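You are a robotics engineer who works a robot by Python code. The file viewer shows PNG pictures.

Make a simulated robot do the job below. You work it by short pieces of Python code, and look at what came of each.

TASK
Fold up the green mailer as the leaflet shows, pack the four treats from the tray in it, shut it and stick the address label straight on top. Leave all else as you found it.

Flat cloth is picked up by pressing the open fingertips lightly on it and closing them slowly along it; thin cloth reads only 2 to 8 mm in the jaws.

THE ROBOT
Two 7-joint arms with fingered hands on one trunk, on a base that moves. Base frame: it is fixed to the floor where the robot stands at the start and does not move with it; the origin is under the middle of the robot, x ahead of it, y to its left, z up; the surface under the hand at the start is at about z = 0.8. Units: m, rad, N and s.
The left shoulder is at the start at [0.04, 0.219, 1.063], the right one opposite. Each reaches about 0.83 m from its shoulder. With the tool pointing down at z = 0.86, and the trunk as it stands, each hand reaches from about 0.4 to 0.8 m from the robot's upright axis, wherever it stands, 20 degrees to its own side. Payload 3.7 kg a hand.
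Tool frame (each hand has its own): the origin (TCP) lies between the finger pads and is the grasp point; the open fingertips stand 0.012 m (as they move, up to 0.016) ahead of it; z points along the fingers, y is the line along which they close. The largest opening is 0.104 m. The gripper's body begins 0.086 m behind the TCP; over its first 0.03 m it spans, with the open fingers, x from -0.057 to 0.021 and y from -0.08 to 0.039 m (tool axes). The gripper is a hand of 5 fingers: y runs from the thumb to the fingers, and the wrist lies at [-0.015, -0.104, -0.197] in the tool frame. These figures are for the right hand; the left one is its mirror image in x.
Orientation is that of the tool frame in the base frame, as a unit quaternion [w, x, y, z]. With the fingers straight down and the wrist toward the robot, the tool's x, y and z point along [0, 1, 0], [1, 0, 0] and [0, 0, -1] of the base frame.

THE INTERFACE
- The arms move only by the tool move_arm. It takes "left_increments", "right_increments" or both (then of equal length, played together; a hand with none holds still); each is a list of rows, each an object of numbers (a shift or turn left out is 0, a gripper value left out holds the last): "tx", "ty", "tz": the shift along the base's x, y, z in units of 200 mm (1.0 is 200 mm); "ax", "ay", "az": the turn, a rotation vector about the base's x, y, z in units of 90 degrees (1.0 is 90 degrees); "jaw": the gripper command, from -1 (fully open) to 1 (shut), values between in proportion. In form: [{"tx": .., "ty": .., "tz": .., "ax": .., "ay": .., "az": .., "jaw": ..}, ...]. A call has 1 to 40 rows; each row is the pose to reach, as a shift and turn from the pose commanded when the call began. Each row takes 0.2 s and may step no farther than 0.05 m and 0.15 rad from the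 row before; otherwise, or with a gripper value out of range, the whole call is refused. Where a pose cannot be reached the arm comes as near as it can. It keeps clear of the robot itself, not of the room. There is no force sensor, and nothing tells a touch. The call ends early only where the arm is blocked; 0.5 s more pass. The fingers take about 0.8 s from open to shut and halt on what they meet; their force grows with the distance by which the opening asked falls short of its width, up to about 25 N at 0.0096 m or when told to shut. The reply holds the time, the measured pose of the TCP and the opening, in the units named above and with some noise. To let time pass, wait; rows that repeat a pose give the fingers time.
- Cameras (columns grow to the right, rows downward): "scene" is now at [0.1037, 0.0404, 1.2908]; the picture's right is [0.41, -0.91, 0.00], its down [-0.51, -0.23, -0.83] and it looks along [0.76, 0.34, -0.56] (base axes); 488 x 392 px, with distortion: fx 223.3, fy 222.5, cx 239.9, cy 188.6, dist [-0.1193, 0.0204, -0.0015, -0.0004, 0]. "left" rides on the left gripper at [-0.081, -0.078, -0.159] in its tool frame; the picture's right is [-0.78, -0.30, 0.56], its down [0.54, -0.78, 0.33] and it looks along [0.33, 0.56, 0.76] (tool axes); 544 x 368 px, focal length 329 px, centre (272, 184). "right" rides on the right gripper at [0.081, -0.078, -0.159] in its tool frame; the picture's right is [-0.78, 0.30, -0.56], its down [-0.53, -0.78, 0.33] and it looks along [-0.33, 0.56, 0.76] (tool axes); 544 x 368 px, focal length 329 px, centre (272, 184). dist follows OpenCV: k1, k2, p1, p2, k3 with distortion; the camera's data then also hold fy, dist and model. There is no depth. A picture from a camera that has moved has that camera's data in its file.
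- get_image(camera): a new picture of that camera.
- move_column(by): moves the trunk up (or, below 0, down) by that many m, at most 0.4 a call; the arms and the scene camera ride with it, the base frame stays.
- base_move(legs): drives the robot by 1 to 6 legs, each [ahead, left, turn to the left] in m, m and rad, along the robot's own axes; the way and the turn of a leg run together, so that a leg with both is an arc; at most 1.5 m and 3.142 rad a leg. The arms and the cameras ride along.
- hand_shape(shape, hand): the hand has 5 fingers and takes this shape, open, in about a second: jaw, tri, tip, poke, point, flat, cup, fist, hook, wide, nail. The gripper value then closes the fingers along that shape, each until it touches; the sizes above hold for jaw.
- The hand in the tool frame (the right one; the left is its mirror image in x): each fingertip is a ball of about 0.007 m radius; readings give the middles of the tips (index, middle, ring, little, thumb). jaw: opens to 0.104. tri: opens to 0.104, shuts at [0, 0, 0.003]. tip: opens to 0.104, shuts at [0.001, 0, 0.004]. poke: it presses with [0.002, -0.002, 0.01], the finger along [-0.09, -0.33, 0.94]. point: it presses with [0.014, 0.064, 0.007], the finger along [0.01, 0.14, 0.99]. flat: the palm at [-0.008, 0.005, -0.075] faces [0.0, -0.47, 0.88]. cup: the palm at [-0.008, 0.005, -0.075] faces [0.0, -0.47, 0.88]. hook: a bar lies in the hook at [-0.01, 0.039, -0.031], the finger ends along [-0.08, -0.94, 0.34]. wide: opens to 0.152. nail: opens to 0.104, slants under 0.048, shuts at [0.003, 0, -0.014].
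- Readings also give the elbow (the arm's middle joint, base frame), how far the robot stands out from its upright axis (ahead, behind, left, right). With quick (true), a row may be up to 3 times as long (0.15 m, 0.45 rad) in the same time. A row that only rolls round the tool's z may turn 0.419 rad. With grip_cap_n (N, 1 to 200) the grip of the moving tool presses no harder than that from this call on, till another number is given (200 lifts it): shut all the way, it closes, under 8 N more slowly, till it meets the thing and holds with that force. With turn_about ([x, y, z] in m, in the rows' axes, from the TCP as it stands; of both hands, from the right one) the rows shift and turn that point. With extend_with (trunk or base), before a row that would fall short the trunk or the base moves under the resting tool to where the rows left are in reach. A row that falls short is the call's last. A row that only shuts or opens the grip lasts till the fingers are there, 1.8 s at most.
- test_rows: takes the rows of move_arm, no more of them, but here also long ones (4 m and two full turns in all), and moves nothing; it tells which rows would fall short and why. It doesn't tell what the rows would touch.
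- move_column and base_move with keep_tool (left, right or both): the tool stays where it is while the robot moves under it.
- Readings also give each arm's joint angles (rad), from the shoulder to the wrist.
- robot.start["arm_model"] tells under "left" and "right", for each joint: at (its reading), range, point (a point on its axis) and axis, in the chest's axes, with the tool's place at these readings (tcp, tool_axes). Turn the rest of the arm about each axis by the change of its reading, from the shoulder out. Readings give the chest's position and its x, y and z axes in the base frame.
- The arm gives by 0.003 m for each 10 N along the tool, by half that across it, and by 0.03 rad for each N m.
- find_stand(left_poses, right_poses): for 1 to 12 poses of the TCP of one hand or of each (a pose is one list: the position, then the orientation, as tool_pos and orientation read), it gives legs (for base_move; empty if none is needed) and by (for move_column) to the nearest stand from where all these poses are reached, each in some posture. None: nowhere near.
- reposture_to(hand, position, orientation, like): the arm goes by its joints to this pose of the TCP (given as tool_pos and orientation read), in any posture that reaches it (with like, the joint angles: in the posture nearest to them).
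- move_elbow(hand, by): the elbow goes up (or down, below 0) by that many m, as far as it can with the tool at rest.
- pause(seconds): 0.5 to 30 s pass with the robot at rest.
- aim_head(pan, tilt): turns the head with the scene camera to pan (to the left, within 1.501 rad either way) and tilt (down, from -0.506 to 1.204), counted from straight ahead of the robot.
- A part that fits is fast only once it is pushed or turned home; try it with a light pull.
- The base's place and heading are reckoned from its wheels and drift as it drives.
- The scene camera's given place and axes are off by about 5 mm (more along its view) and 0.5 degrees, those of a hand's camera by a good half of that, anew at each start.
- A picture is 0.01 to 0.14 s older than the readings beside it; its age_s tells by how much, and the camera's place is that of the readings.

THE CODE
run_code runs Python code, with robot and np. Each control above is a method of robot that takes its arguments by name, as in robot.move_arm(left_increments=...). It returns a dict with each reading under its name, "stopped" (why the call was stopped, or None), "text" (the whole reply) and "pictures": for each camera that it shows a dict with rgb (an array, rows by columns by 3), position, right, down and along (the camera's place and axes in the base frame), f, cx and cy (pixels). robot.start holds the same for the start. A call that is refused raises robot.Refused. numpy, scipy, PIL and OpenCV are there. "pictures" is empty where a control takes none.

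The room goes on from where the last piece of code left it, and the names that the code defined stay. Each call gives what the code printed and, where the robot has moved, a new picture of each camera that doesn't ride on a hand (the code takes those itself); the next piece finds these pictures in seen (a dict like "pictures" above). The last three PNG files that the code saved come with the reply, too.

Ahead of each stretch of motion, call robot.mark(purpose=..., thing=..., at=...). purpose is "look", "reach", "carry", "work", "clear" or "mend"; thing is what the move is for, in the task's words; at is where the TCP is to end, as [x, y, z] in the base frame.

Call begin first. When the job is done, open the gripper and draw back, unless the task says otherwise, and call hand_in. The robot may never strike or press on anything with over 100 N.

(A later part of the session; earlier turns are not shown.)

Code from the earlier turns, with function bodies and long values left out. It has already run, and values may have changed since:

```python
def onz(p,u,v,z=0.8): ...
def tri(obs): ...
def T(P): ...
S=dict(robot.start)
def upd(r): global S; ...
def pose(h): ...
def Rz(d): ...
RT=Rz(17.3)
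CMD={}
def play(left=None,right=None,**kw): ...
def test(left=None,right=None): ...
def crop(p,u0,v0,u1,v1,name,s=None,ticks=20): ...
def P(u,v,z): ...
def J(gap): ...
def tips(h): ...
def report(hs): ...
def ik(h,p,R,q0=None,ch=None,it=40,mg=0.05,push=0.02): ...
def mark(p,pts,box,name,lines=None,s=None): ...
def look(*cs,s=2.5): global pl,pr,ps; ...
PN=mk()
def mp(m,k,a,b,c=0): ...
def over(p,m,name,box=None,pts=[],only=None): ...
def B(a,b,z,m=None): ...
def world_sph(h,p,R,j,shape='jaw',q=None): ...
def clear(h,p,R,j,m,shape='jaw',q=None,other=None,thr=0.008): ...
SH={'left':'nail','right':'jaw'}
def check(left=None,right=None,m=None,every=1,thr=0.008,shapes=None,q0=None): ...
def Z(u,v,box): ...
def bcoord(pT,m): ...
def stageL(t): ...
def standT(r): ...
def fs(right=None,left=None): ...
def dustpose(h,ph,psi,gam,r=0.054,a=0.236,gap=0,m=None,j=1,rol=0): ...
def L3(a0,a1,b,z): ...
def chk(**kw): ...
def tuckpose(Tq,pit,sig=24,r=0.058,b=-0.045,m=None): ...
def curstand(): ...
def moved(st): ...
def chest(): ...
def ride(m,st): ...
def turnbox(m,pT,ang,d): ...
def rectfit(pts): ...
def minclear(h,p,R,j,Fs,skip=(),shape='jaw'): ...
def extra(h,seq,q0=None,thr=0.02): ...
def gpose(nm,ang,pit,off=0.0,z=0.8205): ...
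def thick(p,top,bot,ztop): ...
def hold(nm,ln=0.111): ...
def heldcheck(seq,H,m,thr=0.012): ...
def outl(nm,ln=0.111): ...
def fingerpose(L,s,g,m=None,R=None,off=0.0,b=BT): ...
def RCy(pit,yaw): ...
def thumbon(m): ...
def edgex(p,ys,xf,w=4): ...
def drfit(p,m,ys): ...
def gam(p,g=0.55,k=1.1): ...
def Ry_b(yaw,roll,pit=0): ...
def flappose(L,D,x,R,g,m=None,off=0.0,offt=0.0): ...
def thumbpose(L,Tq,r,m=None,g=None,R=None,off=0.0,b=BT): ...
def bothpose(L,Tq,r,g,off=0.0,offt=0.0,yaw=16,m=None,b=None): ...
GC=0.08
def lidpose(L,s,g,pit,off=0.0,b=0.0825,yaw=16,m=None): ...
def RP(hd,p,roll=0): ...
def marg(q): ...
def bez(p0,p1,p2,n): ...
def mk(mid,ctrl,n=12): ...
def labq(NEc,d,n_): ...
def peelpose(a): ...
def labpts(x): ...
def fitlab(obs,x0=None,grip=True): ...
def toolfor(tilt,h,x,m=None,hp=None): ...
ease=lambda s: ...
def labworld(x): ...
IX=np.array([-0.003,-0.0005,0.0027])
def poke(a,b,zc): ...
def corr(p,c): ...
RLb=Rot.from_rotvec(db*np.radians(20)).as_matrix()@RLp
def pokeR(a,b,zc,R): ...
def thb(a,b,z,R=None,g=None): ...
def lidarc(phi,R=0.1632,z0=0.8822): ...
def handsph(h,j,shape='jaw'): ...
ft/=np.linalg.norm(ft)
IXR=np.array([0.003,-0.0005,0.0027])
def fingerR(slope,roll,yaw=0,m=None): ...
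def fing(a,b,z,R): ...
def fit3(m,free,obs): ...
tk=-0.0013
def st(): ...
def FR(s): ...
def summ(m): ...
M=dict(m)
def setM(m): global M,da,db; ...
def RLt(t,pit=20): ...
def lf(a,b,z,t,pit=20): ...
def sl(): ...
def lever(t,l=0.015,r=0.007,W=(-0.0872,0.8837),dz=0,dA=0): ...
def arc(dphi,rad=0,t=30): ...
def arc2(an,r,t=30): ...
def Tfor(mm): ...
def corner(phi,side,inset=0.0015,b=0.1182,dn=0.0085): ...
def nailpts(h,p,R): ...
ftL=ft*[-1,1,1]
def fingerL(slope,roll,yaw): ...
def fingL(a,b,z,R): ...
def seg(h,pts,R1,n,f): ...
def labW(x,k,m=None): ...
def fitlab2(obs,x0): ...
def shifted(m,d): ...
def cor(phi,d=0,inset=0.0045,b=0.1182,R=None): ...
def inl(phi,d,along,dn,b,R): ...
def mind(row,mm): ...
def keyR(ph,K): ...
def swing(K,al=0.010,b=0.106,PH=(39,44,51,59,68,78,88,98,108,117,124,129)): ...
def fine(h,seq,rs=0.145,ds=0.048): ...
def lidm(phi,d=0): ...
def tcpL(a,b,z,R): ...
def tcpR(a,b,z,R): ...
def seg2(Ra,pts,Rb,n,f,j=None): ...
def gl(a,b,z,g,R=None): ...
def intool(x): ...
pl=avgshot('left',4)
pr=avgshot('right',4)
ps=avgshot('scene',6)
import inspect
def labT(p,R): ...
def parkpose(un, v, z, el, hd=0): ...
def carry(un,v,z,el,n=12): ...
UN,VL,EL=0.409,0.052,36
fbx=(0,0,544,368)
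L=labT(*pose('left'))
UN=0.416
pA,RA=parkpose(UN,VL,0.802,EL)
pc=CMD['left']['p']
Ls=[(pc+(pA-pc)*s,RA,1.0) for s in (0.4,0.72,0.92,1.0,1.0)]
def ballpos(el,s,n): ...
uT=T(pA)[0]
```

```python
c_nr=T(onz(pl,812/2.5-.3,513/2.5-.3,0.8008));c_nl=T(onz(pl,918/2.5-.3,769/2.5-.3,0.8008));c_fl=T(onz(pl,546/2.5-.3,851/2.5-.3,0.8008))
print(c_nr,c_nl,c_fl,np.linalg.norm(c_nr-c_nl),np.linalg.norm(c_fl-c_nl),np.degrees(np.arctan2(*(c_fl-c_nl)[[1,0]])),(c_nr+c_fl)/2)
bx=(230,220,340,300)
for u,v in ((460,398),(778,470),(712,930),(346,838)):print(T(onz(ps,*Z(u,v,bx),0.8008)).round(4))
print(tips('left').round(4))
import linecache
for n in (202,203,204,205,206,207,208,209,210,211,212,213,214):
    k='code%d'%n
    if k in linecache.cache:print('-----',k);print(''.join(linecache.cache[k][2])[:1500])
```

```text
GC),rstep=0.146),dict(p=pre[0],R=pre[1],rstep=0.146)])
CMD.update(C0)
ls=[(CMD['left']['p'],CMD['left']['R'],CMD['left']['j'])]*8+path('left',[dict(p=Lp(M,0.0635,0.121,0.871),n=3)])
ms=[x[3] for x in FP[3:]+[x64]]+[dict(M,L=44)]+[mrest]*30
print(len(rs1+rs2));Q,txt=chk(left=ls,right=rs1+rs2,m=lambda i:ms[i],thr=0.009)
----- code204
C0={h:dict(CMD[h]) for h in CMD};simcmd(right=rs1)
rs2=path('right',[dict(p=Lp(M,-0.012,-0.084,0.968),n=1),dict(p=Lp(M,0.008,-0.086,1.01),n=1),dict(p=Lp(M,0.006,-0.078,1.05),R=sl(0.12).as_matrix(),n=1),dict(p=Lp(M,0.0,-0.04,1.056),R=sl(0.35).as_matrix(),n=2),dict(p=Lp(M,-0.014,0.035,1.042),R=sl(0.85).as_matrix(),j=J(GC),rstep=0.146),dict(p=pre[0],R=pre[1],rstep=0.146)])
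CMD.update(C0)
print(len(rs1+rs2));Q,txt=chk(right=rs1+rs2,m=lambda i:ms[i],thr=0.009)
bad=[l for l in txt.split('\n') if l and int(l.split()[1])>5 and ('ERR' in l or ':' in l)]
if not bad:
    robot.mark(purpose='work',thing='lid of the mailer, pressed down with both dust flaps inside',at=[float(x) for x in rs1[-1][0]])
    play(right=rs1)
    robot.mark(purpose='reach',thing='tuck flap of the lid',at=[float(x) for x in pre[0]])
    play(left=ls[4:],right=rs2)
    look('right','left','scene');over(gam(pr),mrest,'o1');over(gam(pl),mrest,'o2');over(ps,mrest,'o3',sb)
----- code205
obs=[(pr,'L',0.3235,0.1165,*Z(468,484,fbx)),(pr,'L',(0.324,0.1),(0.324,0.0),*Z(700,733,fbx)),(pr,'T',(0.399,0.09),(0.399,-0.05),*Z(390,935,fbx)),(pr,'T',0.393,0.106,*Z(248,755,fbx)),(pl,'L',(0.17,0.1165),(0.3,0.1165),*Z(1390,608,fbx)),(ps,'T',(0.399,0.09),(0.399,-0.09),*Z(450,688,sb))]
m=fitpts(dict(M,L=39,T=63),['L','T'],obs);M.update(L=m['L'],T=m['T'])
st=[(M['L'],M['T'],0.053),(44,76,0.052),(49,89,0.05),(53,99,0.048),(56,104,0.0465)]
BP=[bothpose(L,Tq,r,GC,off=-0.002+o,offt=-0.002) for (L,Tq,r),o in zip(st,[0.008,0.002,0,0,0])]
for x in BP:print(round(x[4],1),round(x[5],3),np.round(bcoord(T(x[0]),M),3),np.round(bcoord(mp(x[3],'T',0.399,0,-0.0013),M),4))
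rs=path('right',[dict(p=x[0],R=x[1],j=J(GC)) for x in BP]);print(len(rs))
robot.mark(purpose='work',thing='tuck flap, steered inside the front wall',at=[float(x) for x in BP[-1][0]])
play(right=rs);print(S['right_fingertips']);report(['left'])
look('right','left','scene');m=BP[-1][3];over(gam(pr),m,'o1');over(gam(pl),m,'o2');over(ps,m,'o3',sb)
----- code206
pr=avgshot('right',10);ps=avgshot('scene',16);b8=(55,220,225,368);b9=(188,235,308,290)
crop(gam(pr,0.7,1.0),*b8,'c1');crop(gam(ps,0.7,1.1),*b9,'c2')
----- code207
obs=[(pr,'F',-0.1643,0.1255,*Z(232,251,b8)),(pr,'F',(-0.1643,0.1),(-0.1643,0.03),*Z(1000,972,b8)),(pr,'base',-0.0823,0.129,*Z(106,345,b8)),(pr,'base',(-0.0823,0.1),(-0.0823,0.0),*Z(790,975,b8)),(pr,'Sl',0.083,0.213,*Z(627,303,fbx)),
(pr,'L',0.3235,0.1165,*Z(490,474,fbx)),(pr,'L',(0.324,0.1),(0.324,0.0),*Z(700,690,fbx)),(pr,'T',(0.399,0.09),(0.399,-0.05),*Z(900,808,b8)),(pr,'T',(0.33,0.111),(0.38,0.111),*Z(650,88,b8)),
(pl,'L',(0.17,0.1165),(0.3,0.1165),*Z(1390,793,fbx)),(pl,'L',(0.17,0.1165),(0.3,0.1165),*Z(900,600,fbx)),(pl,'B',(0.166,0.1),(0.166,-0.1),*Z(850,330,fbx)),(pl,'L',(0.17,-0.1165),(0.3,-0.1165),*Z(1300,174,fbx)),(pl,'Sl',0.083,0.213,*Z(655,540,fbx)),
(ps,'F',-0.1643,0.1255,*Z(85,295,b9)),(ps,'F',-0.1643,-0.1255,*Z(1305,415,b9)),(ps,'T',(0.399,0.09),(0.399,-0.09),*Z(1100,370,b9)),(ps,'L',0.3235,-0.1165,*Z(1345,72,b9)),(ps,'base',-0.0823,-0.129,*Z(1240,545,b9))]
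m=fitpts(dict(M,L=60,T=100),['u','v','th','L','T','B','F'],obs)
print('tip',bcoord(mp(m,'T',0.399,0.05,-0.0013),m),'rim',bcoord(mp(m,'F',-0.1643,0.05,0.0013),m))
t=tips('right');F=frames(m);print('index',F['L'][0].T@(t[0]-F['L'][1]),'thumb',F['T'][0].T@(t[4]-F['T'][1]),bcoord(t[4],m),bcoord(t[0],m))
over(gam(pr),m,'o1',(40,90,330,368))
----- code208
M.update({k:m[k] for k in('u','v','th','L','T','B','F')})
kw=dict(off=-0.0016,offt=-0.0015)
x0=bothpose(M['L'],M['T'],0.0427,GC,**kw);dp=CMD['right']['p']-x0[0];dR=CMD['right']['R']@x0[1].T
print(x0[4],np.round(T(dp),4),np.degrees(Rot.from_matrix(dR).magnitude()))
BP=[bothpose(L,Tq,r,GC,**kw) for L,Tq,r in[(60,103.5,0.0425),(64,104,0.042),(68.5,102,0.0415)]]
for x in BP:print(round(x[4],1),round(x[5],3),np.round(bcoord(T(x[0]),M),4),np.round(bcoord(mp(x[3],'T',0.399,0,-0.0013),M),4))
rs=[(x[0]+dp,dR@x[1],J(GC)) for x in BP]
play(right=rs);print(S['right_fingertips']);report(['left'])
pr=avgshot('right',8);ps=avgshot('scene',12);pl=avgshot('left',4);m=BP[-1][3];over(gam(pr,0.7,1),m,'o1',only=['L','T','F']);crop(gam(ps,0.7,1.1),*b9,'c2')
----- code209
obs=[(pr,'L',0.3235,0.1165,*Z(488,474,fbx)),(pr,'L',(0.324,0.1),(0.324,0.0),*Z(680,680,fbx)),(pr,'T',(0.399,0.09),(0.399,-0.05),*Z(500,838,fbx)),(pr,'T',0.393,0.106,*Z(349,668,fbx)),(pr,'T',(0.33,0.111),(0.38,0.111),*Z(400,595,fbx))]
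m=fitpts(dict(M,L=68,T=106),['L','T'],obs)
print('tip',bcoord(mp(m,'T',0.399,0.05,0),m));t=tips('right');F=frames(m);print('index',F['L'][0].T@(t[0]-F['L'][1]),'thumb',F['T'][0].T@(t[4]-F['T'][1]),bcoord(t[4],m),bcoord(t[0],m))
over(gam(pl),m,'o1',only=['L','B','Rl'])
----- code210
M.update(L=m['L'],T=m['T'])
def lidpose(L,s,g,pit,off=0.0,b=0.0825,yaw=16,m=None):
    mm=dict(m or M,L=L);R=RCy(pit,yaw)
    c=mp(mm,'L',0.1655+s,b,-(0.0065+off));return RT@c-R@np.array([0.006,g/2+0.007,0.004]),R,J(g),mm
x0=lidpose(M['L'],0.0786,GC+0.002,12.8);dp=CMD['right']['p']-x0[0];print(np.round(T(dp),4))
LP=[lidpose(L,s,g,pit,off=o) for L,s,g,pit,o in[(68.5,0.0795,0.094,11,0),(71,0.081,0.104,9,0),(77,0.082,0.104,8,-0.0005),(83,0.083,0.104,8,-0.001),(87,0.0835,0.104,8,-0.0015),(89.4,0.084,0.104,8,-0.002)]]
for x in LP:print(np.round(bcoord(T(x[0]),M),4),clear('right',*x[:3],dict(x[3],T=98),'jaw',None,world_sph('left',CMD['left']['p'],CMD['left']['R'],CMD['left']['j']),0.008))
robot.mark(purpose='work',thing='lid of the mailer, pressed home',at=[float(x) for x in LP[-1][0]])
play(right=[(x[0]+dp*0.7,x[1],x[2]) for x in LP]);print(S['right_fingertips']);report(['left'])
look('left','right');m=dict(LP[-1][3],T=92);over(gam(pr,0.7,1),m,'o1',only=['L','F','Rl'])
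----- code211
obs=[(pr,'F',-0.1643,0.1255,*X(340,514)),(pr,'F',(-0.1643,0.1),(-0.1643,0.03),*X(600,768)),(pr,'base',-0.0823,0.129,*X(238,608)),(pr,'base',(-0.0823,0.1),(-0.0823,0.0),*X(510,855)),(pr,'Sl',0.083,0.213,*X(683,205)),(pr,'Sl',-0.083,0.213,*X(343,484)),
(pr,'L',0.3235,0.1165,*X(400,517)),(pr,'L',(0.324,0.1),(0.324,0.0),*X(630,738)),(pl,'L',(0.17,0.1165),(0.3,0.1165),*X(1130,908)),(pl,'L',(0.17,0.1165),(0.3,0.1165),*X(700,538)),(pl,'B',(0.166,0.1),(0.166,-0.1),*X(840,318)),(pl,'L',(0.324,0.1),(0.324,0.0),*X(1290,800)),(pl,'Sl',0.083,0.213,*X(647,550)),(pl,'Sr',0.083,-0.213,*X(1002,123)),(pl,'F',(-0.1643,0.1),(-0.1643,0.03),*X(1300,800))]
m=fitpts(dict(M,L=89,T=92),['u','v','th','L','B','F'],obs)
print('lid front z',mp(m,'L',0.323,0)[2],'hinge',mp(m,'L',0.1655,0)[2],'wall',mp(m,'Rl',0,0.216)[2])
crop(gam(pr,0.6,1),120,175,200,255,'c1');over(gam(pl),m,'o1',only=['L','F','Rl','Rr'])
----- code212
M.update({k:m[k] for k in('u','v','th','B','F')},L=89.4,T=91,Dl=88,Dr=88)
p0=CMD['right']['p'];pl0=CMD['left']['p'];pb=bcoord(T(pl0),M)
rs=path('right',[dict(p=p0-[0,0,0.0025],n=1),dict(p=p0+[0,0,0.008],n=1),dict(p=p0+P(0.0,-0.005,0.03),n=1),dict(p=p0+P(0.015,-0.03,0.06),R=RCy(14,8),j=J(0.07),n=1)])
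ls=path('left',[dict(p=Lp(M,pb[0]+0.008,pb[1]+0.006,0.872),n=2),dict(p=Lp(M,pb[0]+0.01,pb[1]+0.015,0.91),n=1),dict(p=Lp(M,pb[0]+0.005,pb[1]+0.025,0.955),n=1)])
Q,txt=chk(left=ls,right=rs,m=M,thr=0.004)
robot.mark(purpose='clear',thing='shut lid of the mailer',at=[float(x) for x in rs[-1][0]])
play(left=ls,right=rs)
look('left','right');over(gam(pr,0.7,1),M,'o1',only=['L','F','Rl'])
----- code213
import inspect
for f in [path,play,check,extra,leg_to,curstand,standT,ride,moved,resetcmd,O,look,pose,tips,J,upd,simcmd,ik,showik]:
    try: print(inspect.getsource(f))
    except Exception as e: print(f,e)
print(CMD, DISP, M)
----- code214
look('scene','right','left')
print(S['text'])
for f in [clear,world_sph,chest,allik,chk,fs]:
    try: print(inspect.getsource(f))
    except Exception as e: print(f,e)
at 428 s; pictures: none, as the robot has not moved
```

```python
print(c_nr.round(4),c_nl.round(4),c_fl.round(4),np.linalg.norm(c_nr-c_nl),np.linalg.norm(c_fl-c_nl),np.degrees(np.arctan2(*(c_fl-c_nl)[[1,0]])),(c_nr+c_fl)/2)
for u,v in ((460,398),(778,470),(712,930),(346,838)):print(T(onz(ps,*Z(u,v,bx),0.8008)).round(4))
print(tips('left').round(4))
for k,v in PN.items():print(k,v)
print(M,tk,IX,IXR,ft,ftL)
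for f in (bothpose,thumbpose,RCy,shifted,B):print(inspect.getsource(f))
for nm in ('RLb','RLp'):
    R=globals()[nm];print(nm,(Rz(M['th']).T@RT.T@R).round(2))
import re
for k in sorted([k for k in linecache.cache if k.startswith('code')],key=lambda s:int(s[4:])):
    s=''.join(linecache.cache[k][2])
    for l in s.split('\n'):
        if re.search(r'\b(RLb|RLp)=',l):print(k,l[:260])
```

```text
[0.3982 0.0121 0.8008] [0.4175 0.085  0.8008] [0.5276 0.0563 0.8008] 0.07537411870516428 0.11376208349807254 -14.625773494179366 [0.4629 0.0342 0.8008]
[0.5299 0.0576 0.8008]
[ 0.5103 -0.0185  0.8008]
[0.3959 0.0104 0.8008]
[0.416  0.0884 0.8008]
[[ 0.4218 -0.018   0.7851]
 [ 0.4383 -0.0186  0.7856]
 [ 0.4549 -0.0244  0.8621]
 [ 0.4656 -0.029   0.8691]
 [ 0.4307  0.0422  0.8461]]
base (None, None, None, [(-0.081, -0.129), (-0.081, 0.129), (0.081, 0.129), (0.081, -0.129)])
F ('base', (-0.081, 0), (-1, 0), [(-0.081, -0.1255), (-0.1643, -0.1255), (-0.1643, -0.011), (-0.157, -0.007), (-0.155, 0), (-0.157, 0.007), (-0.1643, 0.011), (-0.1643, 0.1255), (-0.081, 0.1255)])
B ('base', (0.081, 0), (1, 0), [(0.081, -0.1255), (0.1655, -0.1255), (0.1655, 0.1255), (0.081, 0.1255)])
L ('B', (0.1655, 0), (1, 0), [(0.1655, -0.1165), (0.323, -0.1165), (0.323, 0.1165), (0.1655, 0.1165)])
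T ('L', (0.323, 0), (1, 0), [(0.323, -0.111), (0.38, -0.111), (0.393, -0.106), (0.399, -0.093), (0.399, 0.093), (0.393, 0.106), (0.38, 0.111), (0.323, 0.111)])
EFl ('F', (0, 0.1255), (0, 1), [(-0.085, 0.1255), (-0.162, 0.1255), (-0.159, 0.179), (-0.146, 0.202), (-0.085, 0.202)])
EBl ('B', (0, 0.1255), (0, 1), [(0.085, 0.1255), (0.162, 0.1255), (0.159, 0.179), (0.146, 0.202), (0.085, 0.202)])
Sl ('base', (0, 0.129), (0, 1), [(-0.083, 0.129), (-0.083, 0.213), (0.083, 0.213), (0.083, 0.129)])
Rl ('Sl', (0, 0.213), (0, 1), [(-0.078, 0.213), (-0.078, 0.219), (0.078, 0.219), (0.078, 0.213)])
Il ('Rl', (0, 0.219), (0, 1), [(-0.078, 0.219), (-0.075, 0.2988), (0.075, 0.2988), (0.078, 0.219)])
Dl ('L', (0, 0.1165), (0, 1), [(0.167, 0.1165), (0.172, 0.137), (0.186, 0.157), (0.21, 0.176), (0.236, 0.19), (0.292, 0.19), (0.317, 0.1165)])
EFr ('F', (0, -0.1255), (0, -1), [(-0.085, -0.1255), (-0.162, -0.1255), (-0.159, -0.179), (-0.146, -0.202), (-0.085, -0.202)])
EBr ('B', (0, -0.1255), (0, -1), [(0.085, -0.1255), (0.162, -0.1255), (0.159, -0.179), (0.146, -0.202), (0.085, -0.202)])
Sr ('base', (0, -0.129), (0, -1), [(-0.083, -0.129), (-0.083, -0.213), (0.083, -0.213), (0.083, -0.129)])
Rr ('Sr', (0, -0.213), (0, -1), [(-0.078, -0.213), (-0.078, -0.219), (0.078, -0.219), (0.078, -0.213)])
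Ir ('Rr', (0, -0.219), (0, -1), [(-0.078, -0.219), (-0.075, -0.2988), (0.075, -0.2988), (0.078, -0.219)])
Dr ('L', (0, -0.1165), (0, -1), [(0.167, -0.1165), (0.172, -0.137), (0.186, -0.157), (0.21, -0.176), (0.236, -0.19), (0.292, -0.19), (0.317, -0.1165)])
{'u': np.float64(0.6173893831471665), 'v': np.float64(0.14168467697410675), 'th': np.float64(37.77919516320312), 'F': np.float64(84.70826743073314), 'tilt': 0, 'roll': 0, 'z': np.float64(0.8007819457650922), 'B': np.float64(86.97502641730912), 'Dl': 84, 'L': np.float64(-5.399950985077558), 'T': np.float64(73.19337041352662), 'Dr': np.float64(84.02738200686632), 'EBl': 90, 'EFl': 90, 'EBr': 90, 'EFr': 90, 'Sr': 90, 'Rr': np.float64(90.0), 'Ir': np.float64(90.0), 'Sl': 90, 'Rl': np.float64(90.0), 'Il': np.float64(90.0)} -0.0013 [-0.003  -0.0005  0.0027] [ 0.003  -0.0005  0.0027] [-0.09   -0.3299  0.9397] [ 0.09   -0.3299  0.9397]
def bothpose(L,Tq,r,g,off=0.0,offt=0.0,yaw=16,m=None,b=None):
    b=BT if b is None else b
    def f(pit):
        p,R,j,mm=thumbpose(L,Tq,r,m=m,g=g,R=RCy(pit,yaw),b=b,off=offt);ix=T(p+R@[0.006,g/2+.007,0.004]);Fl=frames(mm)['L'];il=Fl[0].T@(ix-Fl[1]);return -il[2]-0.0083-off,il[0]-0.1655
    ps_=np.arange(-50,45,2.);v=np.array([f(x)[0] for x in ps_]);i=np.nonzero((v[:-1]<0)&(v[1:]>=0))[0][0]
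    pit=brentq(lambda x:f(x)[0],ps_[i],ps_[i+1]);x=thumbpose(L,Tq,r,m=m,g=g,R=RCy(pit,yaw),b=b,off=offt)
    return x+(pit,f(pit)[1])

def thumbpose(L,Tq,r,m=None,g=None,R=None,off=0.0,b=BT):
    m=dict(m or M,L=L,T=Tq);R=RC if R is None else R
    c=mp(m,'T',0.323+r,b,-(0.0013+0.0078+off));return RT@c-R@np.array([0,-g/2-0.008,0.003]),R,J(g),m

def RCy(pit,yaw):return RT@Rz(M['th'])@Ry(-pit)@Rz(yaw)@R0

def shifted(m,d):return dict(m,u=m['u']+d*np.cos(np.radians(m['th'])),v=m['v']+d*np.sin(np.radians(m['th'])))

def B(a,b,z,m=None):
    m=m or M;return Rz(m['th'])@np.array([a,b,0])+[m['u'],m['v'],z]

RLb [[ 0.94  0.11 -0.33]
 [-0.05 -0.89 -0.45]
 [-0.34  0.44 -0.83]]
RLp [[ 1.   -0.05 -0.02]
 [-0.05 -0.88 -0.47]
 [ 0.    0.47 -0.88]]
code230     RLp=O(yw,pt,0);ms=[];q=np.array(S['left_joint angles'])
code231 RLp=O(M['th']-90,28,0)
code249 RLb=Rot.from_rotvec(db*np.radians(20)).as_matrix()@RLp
at 428 s; pictures: none, as the robot has not moved
```

```python
print(GC)
LABP=dict(nr=c_nr,nl=c_nl,fl=c_fl,fr=c_nr+c_fl-c_nl)
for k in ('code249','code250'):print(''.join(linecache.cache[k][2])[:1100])
ql=np.array(S['left_joint angles'])
for b in (0.085,0.06):
  for phi in (98,80,60,45):
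    p=pokeR(0.096,b,0.872,RLb);q,e=ik('left',p,RLb,ql,it=100);print(b,phi,round(e,4),q.round(2),clear('left',p,RLb,-1,lidm(phi),'poke',q,thr=0.015))
qr=np.array(S['right_joint angles'])
for yaw in (-10,0,16):
  for phi,Tq,r in ((62,73,0.053),(52,73,0.053),(41,89,0.05),(34,101,0.0465),(22,100,0.0415)):
    try:
        x=bothpose(180-M['B']-phi,Tq,r,GC,off=-0.002,offt=-0.002,yaw=yaw,b=0.04);q,e=ik('right',x[0],x[1],qr,it=100);print(yaw,phi,round(x[4],1),round(x[5],3),bcoord(T(x[0]),M).round(3),round(e,4),q.round(2))
    except Exception as ex:print(yaw,phi,ex)
```

```text
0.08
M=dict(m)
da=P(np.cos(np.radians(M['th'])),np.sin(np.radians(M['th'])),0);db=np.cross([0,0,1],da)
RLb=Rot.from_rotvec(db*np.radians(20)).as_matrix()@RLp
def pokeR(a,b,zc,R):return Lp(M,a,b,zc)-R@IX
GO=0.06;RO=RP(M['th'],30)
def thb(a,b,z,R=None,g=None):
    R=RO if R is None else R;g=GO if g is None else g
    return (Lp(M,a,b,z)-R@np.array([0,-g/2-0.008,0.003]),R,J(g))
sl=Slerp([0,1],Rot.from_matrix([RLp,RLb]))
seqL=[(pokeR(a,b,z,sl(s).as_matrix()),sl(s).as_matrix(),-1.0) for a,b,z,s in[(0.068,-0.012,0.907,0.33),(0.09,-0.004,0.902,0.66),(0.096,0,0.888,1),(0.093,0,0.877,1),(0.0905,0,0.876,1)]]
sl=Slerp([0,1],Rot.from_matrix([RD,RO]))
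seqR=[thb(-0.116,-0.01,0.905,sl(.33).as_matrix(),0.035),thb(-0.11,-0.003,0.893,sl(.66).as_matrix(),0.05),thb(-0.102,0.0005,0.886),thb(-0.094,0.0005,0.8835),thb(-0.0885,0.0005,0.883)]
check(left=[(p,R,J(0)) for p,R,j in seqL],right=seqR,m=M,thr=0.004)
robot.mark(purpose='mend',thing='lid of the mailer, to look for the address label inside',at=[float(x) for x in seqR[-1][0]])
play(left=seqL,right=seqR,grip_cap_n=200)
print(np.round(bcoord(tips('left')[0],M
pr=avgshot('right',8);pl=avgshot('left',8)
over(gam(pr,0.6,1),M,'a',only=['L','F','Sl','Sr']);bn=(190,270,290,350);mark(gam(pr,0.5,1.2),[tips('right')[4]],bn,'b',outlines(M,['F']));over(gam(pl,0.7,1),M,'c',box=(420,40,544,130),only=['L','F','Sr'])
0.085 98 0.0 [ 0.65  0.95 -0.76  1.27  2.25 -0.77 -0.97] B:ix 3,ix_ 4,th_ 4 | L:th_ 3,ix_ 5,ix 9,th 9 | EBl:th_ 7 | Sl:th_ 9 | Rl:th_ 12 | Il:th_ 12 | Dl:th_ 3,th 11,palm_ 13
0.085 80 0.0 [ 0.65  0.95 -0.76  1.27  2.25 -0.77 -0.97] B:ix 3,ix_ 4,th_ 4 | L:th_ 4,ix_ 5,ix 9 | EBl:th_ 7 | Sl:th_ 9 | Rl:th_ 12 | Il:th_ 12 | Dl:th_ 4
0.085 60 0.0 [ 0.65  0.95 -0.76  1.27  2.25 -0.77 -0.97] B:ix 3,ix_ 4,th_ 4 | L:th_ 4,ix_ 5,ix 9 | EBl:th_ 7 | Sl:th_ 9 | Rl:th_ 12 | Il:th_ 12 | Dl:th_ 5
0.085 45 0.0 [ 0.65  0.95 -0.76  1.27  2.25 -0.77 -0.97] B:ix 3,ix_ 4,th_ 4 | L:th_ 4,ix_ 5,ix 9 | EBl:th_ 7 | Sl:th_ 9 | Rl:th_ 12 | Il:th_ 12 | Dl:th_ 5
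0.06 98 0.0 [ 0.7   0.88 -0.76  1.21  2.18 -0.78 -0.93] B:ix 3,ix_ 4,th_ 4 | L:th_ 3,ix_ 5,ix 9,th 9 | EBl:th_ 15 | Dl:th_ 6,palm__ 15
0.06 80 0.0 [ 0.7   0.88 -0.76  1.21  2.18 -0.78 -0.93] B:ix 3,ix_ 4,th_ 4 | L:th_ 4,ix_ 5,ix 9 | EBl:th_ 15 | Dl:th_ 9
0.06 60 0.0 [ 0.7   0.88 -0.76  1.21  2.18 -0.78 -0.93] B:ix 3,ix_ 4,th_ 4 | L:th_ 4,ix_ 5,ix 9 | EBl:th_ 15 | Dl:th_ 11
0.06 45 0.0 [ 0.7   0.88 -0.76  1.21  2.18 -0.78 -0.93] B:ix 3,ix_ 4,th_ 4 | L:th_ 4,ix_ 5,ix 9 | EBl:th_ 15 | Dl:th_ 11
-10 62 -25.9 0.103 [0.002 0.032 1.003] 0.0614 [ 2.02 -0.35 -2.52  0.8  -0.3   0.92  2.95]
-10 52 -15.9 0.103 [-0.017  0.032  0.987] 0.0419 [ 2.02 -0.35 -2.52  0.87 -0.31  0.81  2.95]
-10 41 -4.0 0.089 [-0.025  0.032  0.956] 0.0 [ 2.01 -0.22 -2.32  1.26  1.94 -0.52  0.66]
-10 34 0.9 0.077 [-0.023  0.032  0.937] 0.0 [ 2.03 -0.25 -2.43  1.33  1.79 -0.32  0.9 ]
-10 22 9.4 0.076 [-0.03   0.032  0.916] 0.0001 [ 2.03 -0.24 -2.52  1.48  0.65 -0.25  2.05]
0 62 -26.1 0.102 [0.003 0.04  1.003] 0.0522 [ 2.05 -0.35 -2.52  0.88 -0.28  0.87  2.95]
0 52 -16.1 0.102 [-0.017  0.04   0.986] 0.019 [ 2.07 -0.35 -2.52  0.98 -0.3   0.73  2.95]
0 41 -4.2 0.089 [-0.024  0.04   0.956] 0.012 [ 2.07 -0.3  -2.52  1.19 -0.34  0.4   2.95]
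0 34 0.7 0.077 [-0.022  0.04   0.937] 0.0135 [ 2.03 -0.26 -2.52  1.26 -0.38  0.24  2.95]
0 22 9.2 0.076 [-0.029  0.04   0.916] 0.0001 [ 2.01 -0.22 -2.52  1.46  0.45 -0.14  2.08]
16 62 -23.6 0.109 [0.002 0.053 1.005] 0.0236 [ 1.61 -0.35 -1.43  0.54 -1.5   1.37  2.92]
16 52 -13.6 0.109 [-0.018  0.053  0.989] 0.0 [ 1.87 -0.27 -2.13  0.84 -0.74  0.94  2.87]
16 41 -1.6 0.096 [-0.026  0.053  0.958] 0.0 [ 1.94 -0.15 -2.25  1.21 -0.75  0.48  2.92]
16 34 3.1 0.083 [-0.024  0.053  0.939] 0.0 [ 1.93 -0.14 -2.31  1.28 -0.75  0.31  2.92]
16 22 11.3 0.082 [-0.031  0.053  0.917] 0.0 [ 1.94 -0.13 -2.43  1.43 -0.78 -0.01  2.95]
at 428 s; pictures: none, as the robot has not moved
```

```python
def idxpose(phi,s,g,pit,yaw,b,off=-0.001,Tq=73):
    mm=dict(M,L=180-M['B']-phi,T=Tq);R=RCy(pit,yaw);c=mp(mm,'L',0.1655+s,b,-(0.0083+off));return RT@c-R@np.array([0.006,g/2+0.007,0.004]),R,J(g),mm
for b in (0.02,-0.01,-0.04):
    p=pokeR(0.096,b,0.872,RLb);q,e=ik('left',p,RLb,ql,it=100);print('L',b,round(e,4),q.round(2),clear('left',p,RLb,-1,lidm(60),'poke',q,thr=0.01))
for b in (-0.01,-0.04):
 for yaw in (16,28):
  q=qr
  for phi,s,pit in ((98,0.138,8),(80,0.13,0),(65,0.115,-8)):
    x=idxpose(phi,s,0.104,pit,yaw,b+0.03);q,e=ik('right',x[0],x[1],q,it=100);print(b,yaw,phi,bcoord(T(x[0]),M).round(3),round(e,4),q.round(2),clear('right',*x[:3],x[3],'jaw',q,thr=0.006))
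  for phi,Tq,r in ((52,73,0.053),(41,89,0.05),(34,101,0.0465),(22,100,0.0415)):
    x=bothpose(180-M['B']-phi,Tq,r,GC,off=-0.002,offt=-0.002,yaw=yaw,b=b);q,e=ik('right',x[0],x[1],q,it=100);print(b,yaw,phi,round(x[4],1),round(x[5],3),bcoord(T(x[0]),M).round(3),round(e,4),q.round(2))
```

```text
L 0.02 0.0 [ 0.78  0.76 -0.76  1.1   2.09 -0.8  -0.9 ] B:ix 3,ix_ 4,th_ 4 | L:th_ 4,ix_ 5,ix 9
L -0.01 0.0001 [ 0.83  0.66 -0.75  0.99  2.03 -0.82 -0.9 ] B:ix 3,ix_ 4,th_ 4 | L:th_ 4,ix_ 5,ix 9
L -0.04 0.0 [ 0.9   0.57 -0.75  0.86  1.99 -0.84 -0.92] B:ix 3,ix_ 4,th_ 4 | L:th_ 4,ix_ 5,ix 9
-0.01 16 98 [ 0.057 -0.002  1.017] 0.0 [ 1.67 -0.2  -1.76  0.66 -1.07  0.78  2.69] L:ix_ -8,mi_ -5,ri_ -2,ix -1 | T:ix_ -9,mi_ -5,ri_ -2,li_ 5
-0.01 16 80 [ 0.015 -0.002  1.018] 0.0 [ 1.74 -0.13 -1.81  0.81 -1.07  0.89  2.8 ] L:ix_ -6,ix -1,mi_ 3,mi 4 | T:ix_ -5,mi_ 4
-0.01 16 65 [-0.01  -0.002  1.004] 0.0 [ 1.74 -0.15 -1.84  0.78 -1.05  1.01  2.81] L:ix -1,ix_ -0,mi 3,mi_ 5 | T:th_ 1,th 5
-0.01 16 52 -13.6 0.109 [-0.018  0.003  0.989] 0.0 [ 1.72 -0.22 -1.86  0.67 -1.03  1.11  2.79]
-0.01 16 41 -1.6 0.096 [-0.026  0.003  0.958] 0.0 [ 1.72  0.   -1.93  1.1  -1.14  0.72  2.94]
-0.01 16 34 3.1 0.083 [-0.024  0.003  0.939] 0.0001 [ 1.71  0.03 -2.    1.17 -1.15  0.55  2.95]
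-0.01 16 22 11.3 0.082 [-0.031  0.003  0.917] 0.0 [ 1.78  0.05 -2.23  1.33 -1.05  0.19  2.95]
-0.01 28 98 [ 0.063 -0.013  1.018] 0.005 [ 1.61 -0.35 -1.57  0.26 -1.01  1.01  2.21] L:ix_ -8,mi_ -2,ix -1,ri_ 5 | T:ix_ -10,mi_ -2,ri_ 5
-0.01 28 80 [ 0.021 -0.013  1.018] 0.0 [ 1.65 -0.26 -1.63  0.44 -1.04  1.12  2.36] L:ix_ -5,ix -1 | T:ix_ -5,th_ 1
-0.01 28 65 [-0.005 -0.013  1.003] 0.0 [ 1.64 -0.28 -1.66  0.39 -1.05  1.24  2.39] L:ix -1,ix_ 0,mi 6 | T:th_ -9,th 0
-0.01 28 52 -8.7 0.12 [-0.021  0.013  0.993] 0.0 [ 1.66 -0.15 -1.7   0.74 -1.09  1.13  2.59]
-0.01 28 41 3.6 0.107 [-0.03   0.013  0.962] 0.0 [ 1.61  0.07 -1.74  1.14 -1.2   0.77  2.68]
-0.01 28 34 7.8 0.095 [-0.028  0.013  0.942] 0.0 [ 1.57  0.11 -1.76  1.19 -1.25  0.66  2.67]
-0.01 28 22 15.4 0.092 [-0.036  0.013  0.919] 0.0 [ 1.52  0.2  -1.8   1.33 -1.34  0.45  2.7 ]
-0.04 16 98 [ 0.057 -0.032  1.017] 0.0 [ 1.63 -0.24 -1.67  0.48 -1.07  0.87  2.54] L:ix_ -8,mi_ -5,ri_ -2,ix -1 | T:ix_ -9,mi_ -5,ri_ -2,li_ 5
-0.04 16 80 [ 0.015 -0.032  1.018] 0.0 [ 1.69 -0.14 -1.73  0.68 -1.1   0.96  2.69] L:ix_ -6,ix -1,mi_ 3,mi 4 | T:ix_ -5,mi_ 4
-0.04 16 65 [-0.01  -0.032  1.004] 0.0 [ 1.7  -0.15 -1.77  0.65 -1.09  1.09  2.71] L:ix -1,ix_ -0,mi 3,mi_ 5 | T:th_ 1,th 5
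-0.04 16 52 -13.6 0.109 [-0.018 -0.027  0.989] 0.0001 [ 1.67 -0.24 -1.79  0.51 -1.08  1.19  2.67]
-0.04 16 41 -1.6 0.096 [-0.026 -0.027  0.958] 0.0 [ 1.66  0.03 -1.83  1.01 -1.18  0.8   2.84]
-0.04 16 34 3.1 0.083 [-0.024 -0.027  0.939] 0.0 [ 1.62  0.07 -1.86  1.08 -1.22  0.66  2.85]
-0.04 16 22 11.3 0.082 [-0.031 -0.027  0.917] 0.0 [ 1.6   0.17 -1.93  1.25 -1.32  0.41  2.92]
-0.04 28 98 [ 0.063 -0.043  1.018] 0.0182 [ 1.59 -0.35 -1.43  0.08 -1.08  1.09  2.07] L:ix_ -8,mi_ -2,ix -1,ri_ 5 | T:ix_ -10,mi_ -2,ri_ 5
-0.04 28 80 [ 0.021 -0.043  1.018] 0.0041 [ 1.63 -0.35 -1.47  0.08 -1.12  1.23  2.15] L:ix_ -5,ix -1 | T:ix_ -5,th_ 1
-0.04 28 65 [-0.005 -0.043  1.003] 0.0058 [ 1.62 -0.35 -1.51  0.08 -1.15  1.35  2.17] L:ix -1,ix_ 0,mi 6 | T:th_ -9,th 0
-0.04 28 52 -8.7 0.12 [-0.021 -0.017  0.993] 0.028 [ 1.59 -0.35 -1.43  0.08 -1.16  1.39  2.18]
-0.04 28 41 3.6 0.107 [-0.03  -0.017  0.962] 0.0424 [ 1.52 -0.35 -1.57  0.08 -0.98  1.28  2.05]
-0.04 28 34 7.8 0.095 [-0.028 -0.017  0.942] 0.0484 [ 1.47 -0.35 -1.27  0.08 -1.26  1.23  1.99]
-0.04 28 22 15.4 0.092 [-0.036 -0.017  0.919] 0.0643 [ 1.36 -0.34 -0.08  0.08 -2.33  1.23  1.81]
at 428 s; pictures: none, as the robot has not moved
```

```python
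LCEN=(c_nr+c_fl)/2;LHD=-14.6
def labclear(h,seq,shape,thr=0.015,q0=None):
    q=np.array(S[h+'_joint angles'] if q0 is None else q0)
    for i,(p,R,j) in enumerate(seq):
        q,e=ik(h,p,R,q);n,W,r=world_sph(h,p,R,j,shape,q);Lc=(W-LCEN)@Rz(LHD)
        d=np.linalg.norm(np.maximum(0,np.c_[abs(Lc[:,0])-0.057,abs(Lc[:,1])-0.038,abs(Lc[:,2])]),axis=1)-r
        if d.min()<thr:print('  label',h,i,n[d.argmin()],round(d.min()*1000))
p0=T(CMD['left']['p']);RA=CMD['left']['R']
L1=[(P(0.427,0.004,0.827),RA,J(0.072)),(P(0.425,0.001,0.848),RA,J(0.068))]
pw=T(pokeR(0.10,0.20,0.925,RLb));print(pw)
L2=seg2(RA,[(0.425,0.001,0.848),(0.42,0.04,0.925),(0.425,0.16,0.965),(0.475,0.305,0.96),pw],RLb,13,lambda u,v,z,R:(P(u,v,z),R,0),j=[J(0.068),J(0.04),J(0.02)])
Ls=fine('left',L1+L2);print(len(Ls))
check(left=Ls,m=M,thr=0.025);labclear('left',Ls,'jaw');test(left=Ls)
```

```text
[0.5765 0.3638 0.9264]
15
l 0 [0.427 0.004 0.827]   table:mi -13,mi_ -11,ri -10,ri_ -7
l 1 [0.425 0.001 0.848]   table:mi_ 11,ri 12,ri_ 15,li 22
l 14 [0.576 0.364 0.926]  [ 0.67  1.39 -0.99  1.51  2.76 -0.75 -1.23] 
every row is in reach
left fingertips at the last pose, as now bent (base frame): [[0.472, 0.492, 0.945], [0.482, 0.505, 0.939], [0.441, 0.57, 0.96], [0.445, 0.582, 0.962], [0.408, 0.535, 0.904]]
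at 428 s; pictures: scene
```

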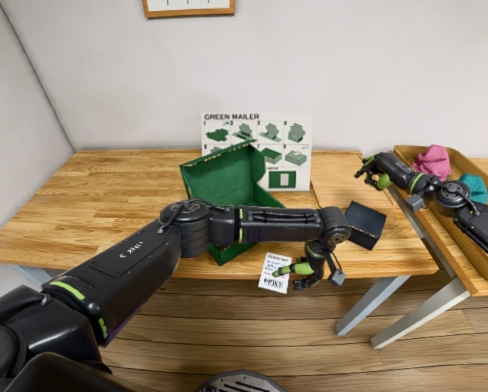

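```python
robot.mark(purpose='reach',thing='back wall of the mailer, to steady it while the lid is shut',at=list(map(float,Ls[-1][0])))
play(left=Ls,grip_cap_n=200)
upd(robot.hand_shape(shape='poke',hand='left'));SH['left']='poke';CMD['left']['j']=-1.0
upd(robot.hand_shape(shape='jaw',hand='right'));SH['right']='jaw';CMD['right']['j']=-1.0
report(['left','right'])
look('scene','left','right')
```

```text
left T [0.5748 0.3665 0.9263] err mm [-1.7  2.6 -0.1] rot [-0.2 -0.1  0.1] gap 0.0179 q [ 0.6   1.39 -0.91  1.52  2.73 -0.75 -1.2 ] elb [0.25 0.62 1.13]
    index [0.5787 0.349  0.933 ] thumb [0.5645 0.3755 0.9165] tool [-0.0086, 0.0165, 0.0043] [0.0003, -0.0166, 0.0028]
left T [0.5752 0.3666 0.926 ] err mm [-1.2  2.8 -0.4] rot [-0.2 -0.1  0.1] gap 0.0 q [ 0.6   1.39 -0.91  1.52  2.72 -0.75 -1.2 ] elb [0.25 0.62 1.13]
    index [0.5749 0.363  0.9247] thumb [0.567  0.3879 0.961 ] tool [-0.0018, 0.0015, 0.0031] [-0.007, -0.0031, -0.0411]
right T [ 0.6352 -0.1895  1.0191] err mm [ 0.2  0.5 -0.9] rot [ 0.1 -0.2 -0.1] gap 0.0959 q [ 1.16  0.86 -1.19  1.4  -0.94  0.33  2.34] elb [ 0.17 -0.36  1.1 ]
    index [ 0.6741 -0.168   1.0534] thumb [ 0.5973 -0.2046  0.9807] tool [0.0049, 0.0557, 0.0041] [-0.0003, -0.056, 0.002]
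at 434 s; pictures: scene, scene.png, left.png, right.png
```

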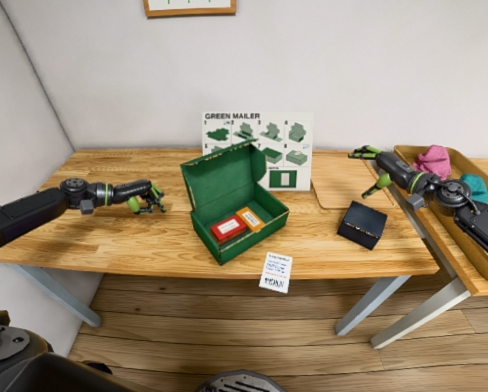

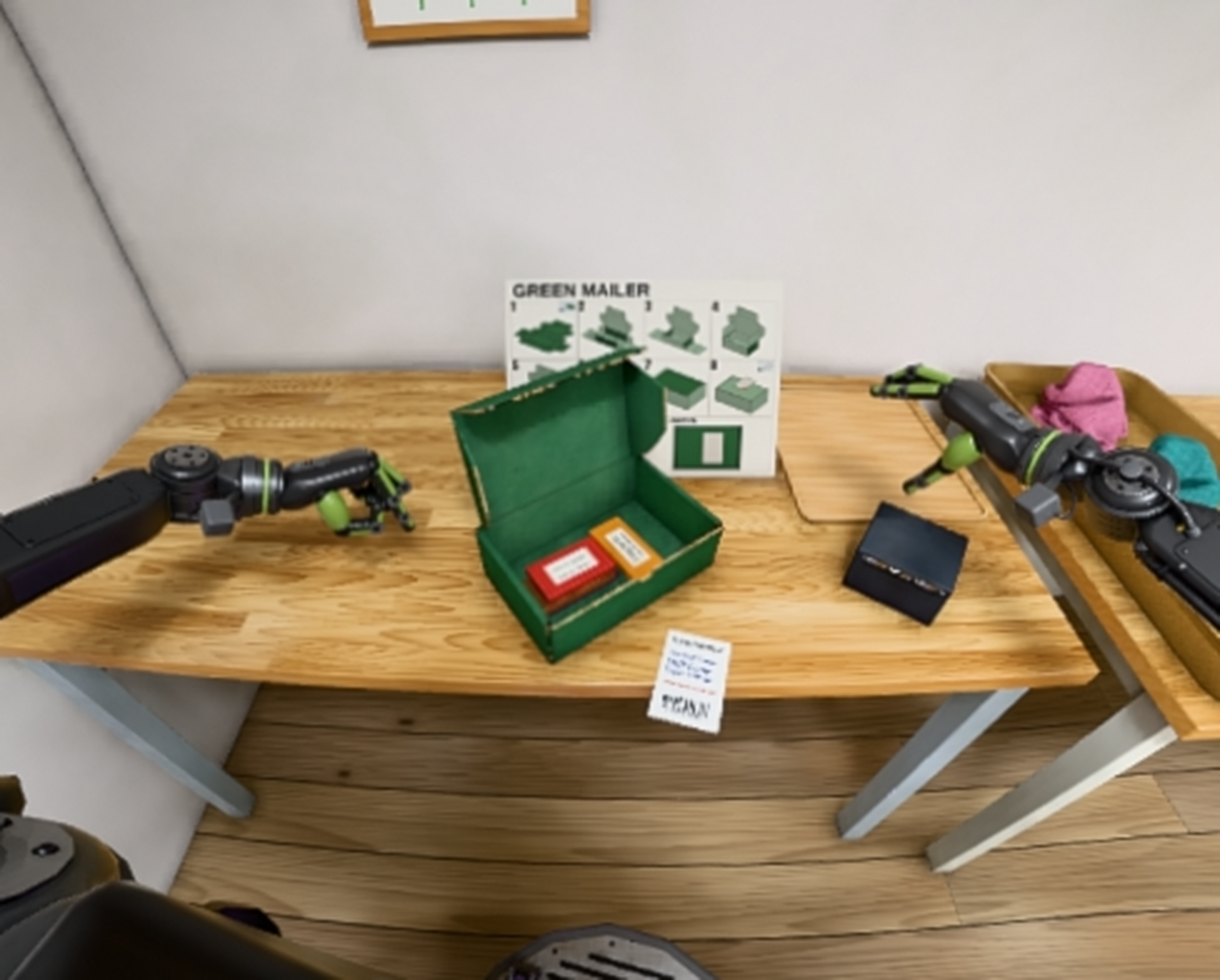

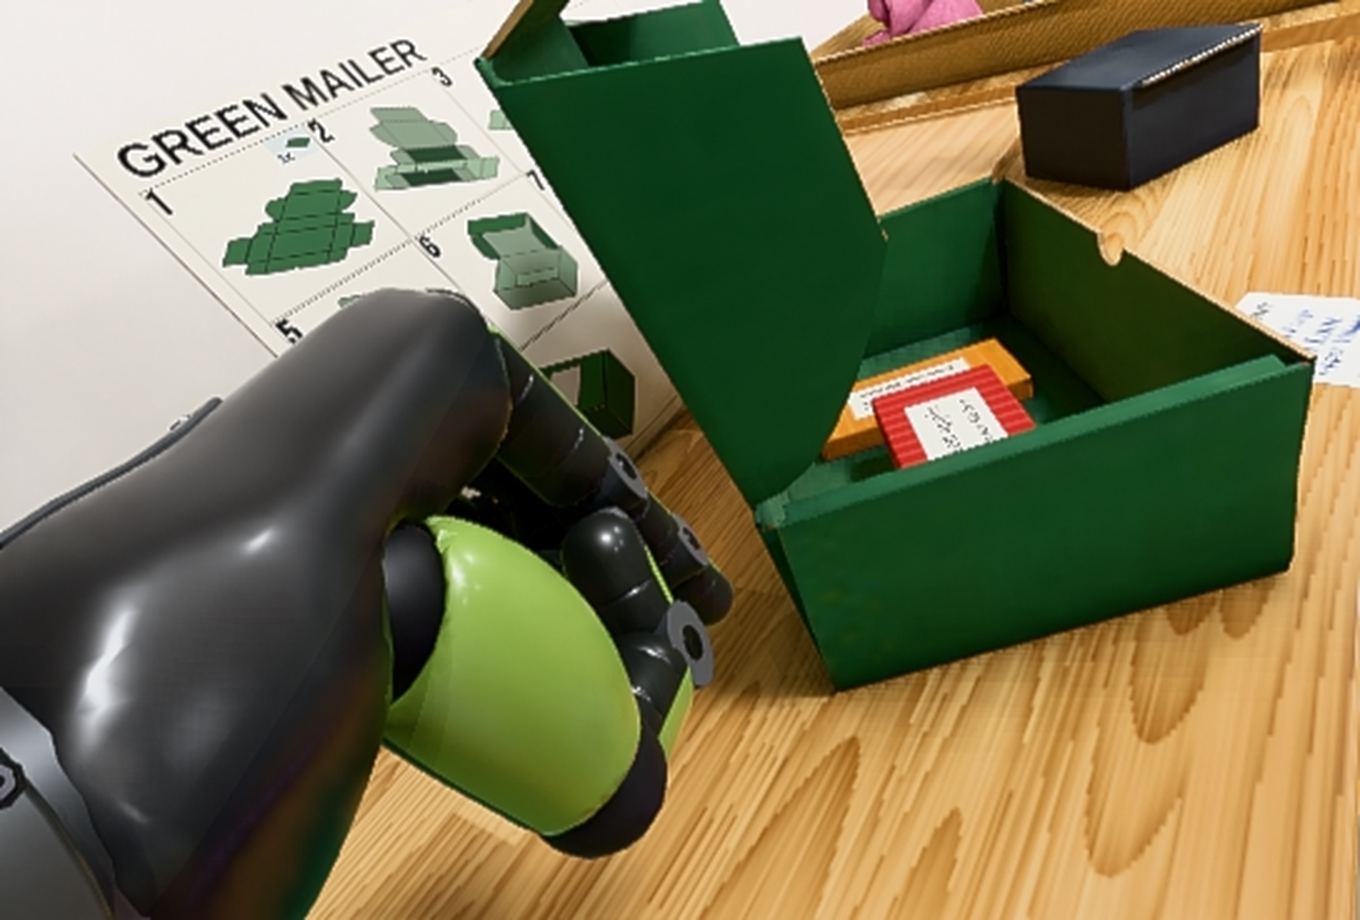

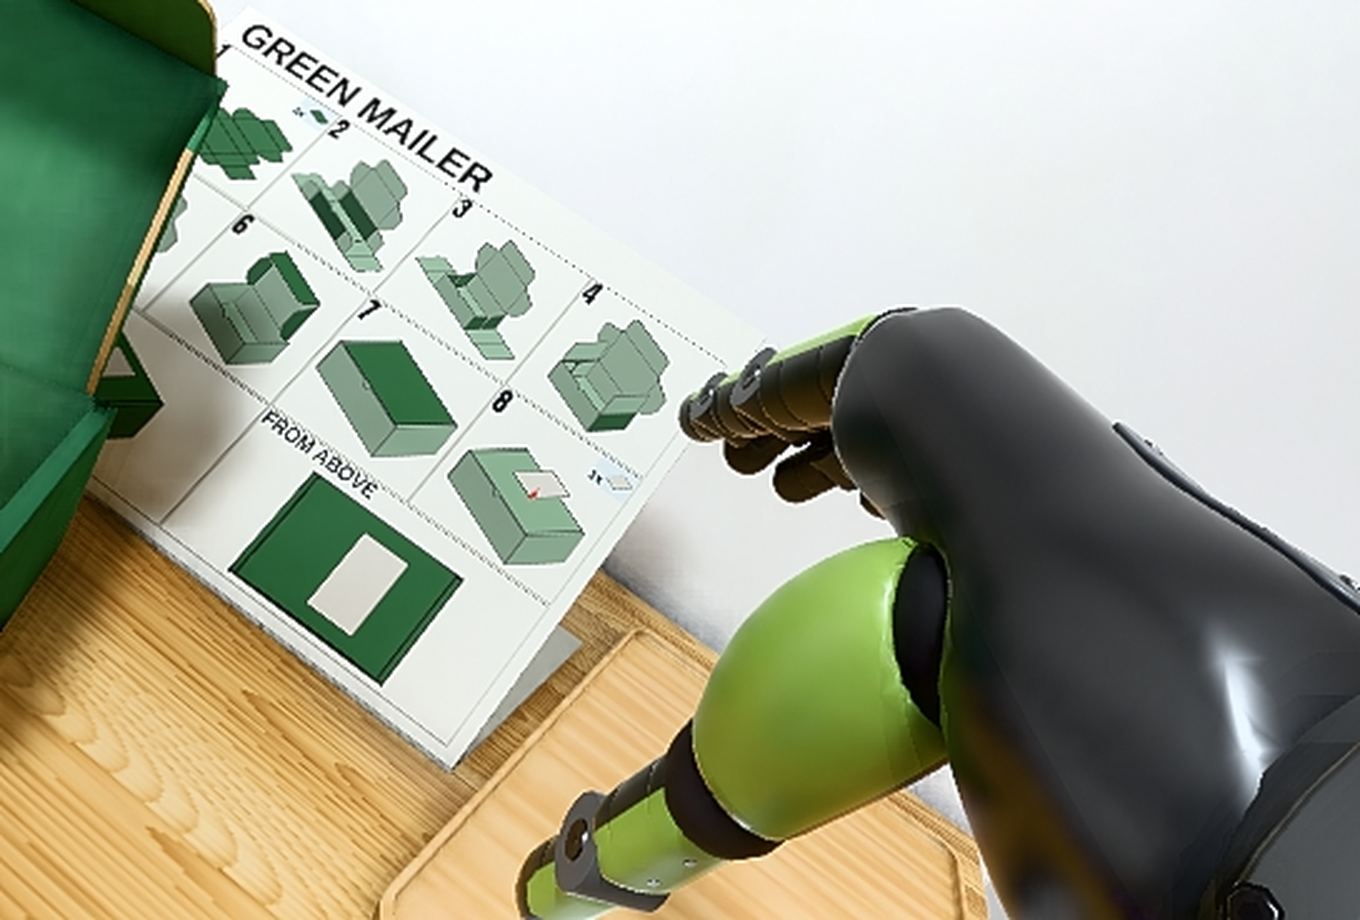

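```python
def X2(u,v):return (u/2.5-0.5,v/2.5-0.5)
obs=[(pl,'Dl',(0.292,0.19,tk),None,X2(800,38)),(pl,'Dl',(0.236,0.19,tk),None,X2(885,237)),(pl,'L',(0.323,0.1165,0),None,X2(482,64)),(pl,'L',(0.1655,0.1165,0),(0.32,0.1165,0),X2(700,420)),
(pl,'Sl',(0.083,0.129,tk),None,X2(836,690)),(pl,'Sl',(-0.083,0.129,tk),None,X2(1291,568)),(pl,'F',(-0.1643,0.1255,0),None,X2(1312,360)),(pl,'F',(-0.1643,-0.1255,0),None,X2(1003,177)),
(pl,'Dr',(0.292,-0.19,0),None,X2(718,0)),
(pr,'Dr',(0.292,-0.19,0),None,X2(190,152)),(pr,'Dr',(0.236,-0.19,0),None,X2(130,293)),(pr,'L',(0.323,-0.1165,0),None,X2(224,82)),(pr,'B',(0.1655,-0.1255,0),None,X2(110,400)),
(ps,'T',(0.399,0.09,0),(0.399,-0.09,0),X2(550,381)),(ps,'L',(0.323,0.1165,0),None,X2(452,413)),(ps,'F',(-0.1643,-0.1255,0),None,X2(722,526)),(ps,'Dr',(0.292,-0.19,0),None,X2(666,388)),(ps,'Dl',(0.292,0.19,0),(0.236,0.19,0),X2(476,480))]
m=fit3(M,['u','v','th','L','B','F','T','Dl','Dr'],obs)
for o in ([(pl,*X2(873,402)),(ps,*X2(588,536))],[(pl,*X2(988,367)),(ps,*X2(616,564))]):
    Xp,r=tri(o);print(bcoord(T(Xp),m).round(4),r)
for u,v in ((527,572),(550,600),(588,536),(616,564)):print(bcoord(T(onz(ps,*X2(u,v),0.866)),m).round(4))
over(pl,m,'a',only=['L','F','Dl','Sl','Rl','T','Dr']);over(gam(pr),m,'b',box=(0,0,140,260),only=['L','B','Dr','Sr','Rr','T']);over(gam(ps),m,'c',box=(170,125,305,275),only=['L','F','Dl','Dr','T','Rl','Rr'])
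```

```text
{'u': 0.6184, 'v': 0.1422, 'th': 37.4735, 'L': -3.1606, 'B': 84.2913, 'F': 85.1509, 'T': 64.5584, 'Dl': 80.2394, 'Dr': 83.0076} [ 0.2 -0.5 -0.3  1.5  0.5 -0.1  0.6 -0.1  1.8  0.7  0.8 -0.7 -1.6 -0.  -0.9  0.3 -1.3 -0.   0.3  1.2 -3.3 -0.5  0.8  0.3  0.6 -0.   1.1  0.9  1.
  0.5  0.5  0.8  1.8]
[0.0287 0.0019 0.8444] [array([-1.1, -0.8]), array([-0. ,  0.5])]
[-0.0278 -0.0017  0.8406] [array([-0.7, -0.5]), array([-0. ,  0.3])]
[0.009 0.104 0.866]
[-0.0417  0.1033  0.866 ]
[0.0141 0.0115 0.866 ]
[-0.0433  0.0103  0.866 ]
at 434 s; pictures: a.png, b.png, c.png
```

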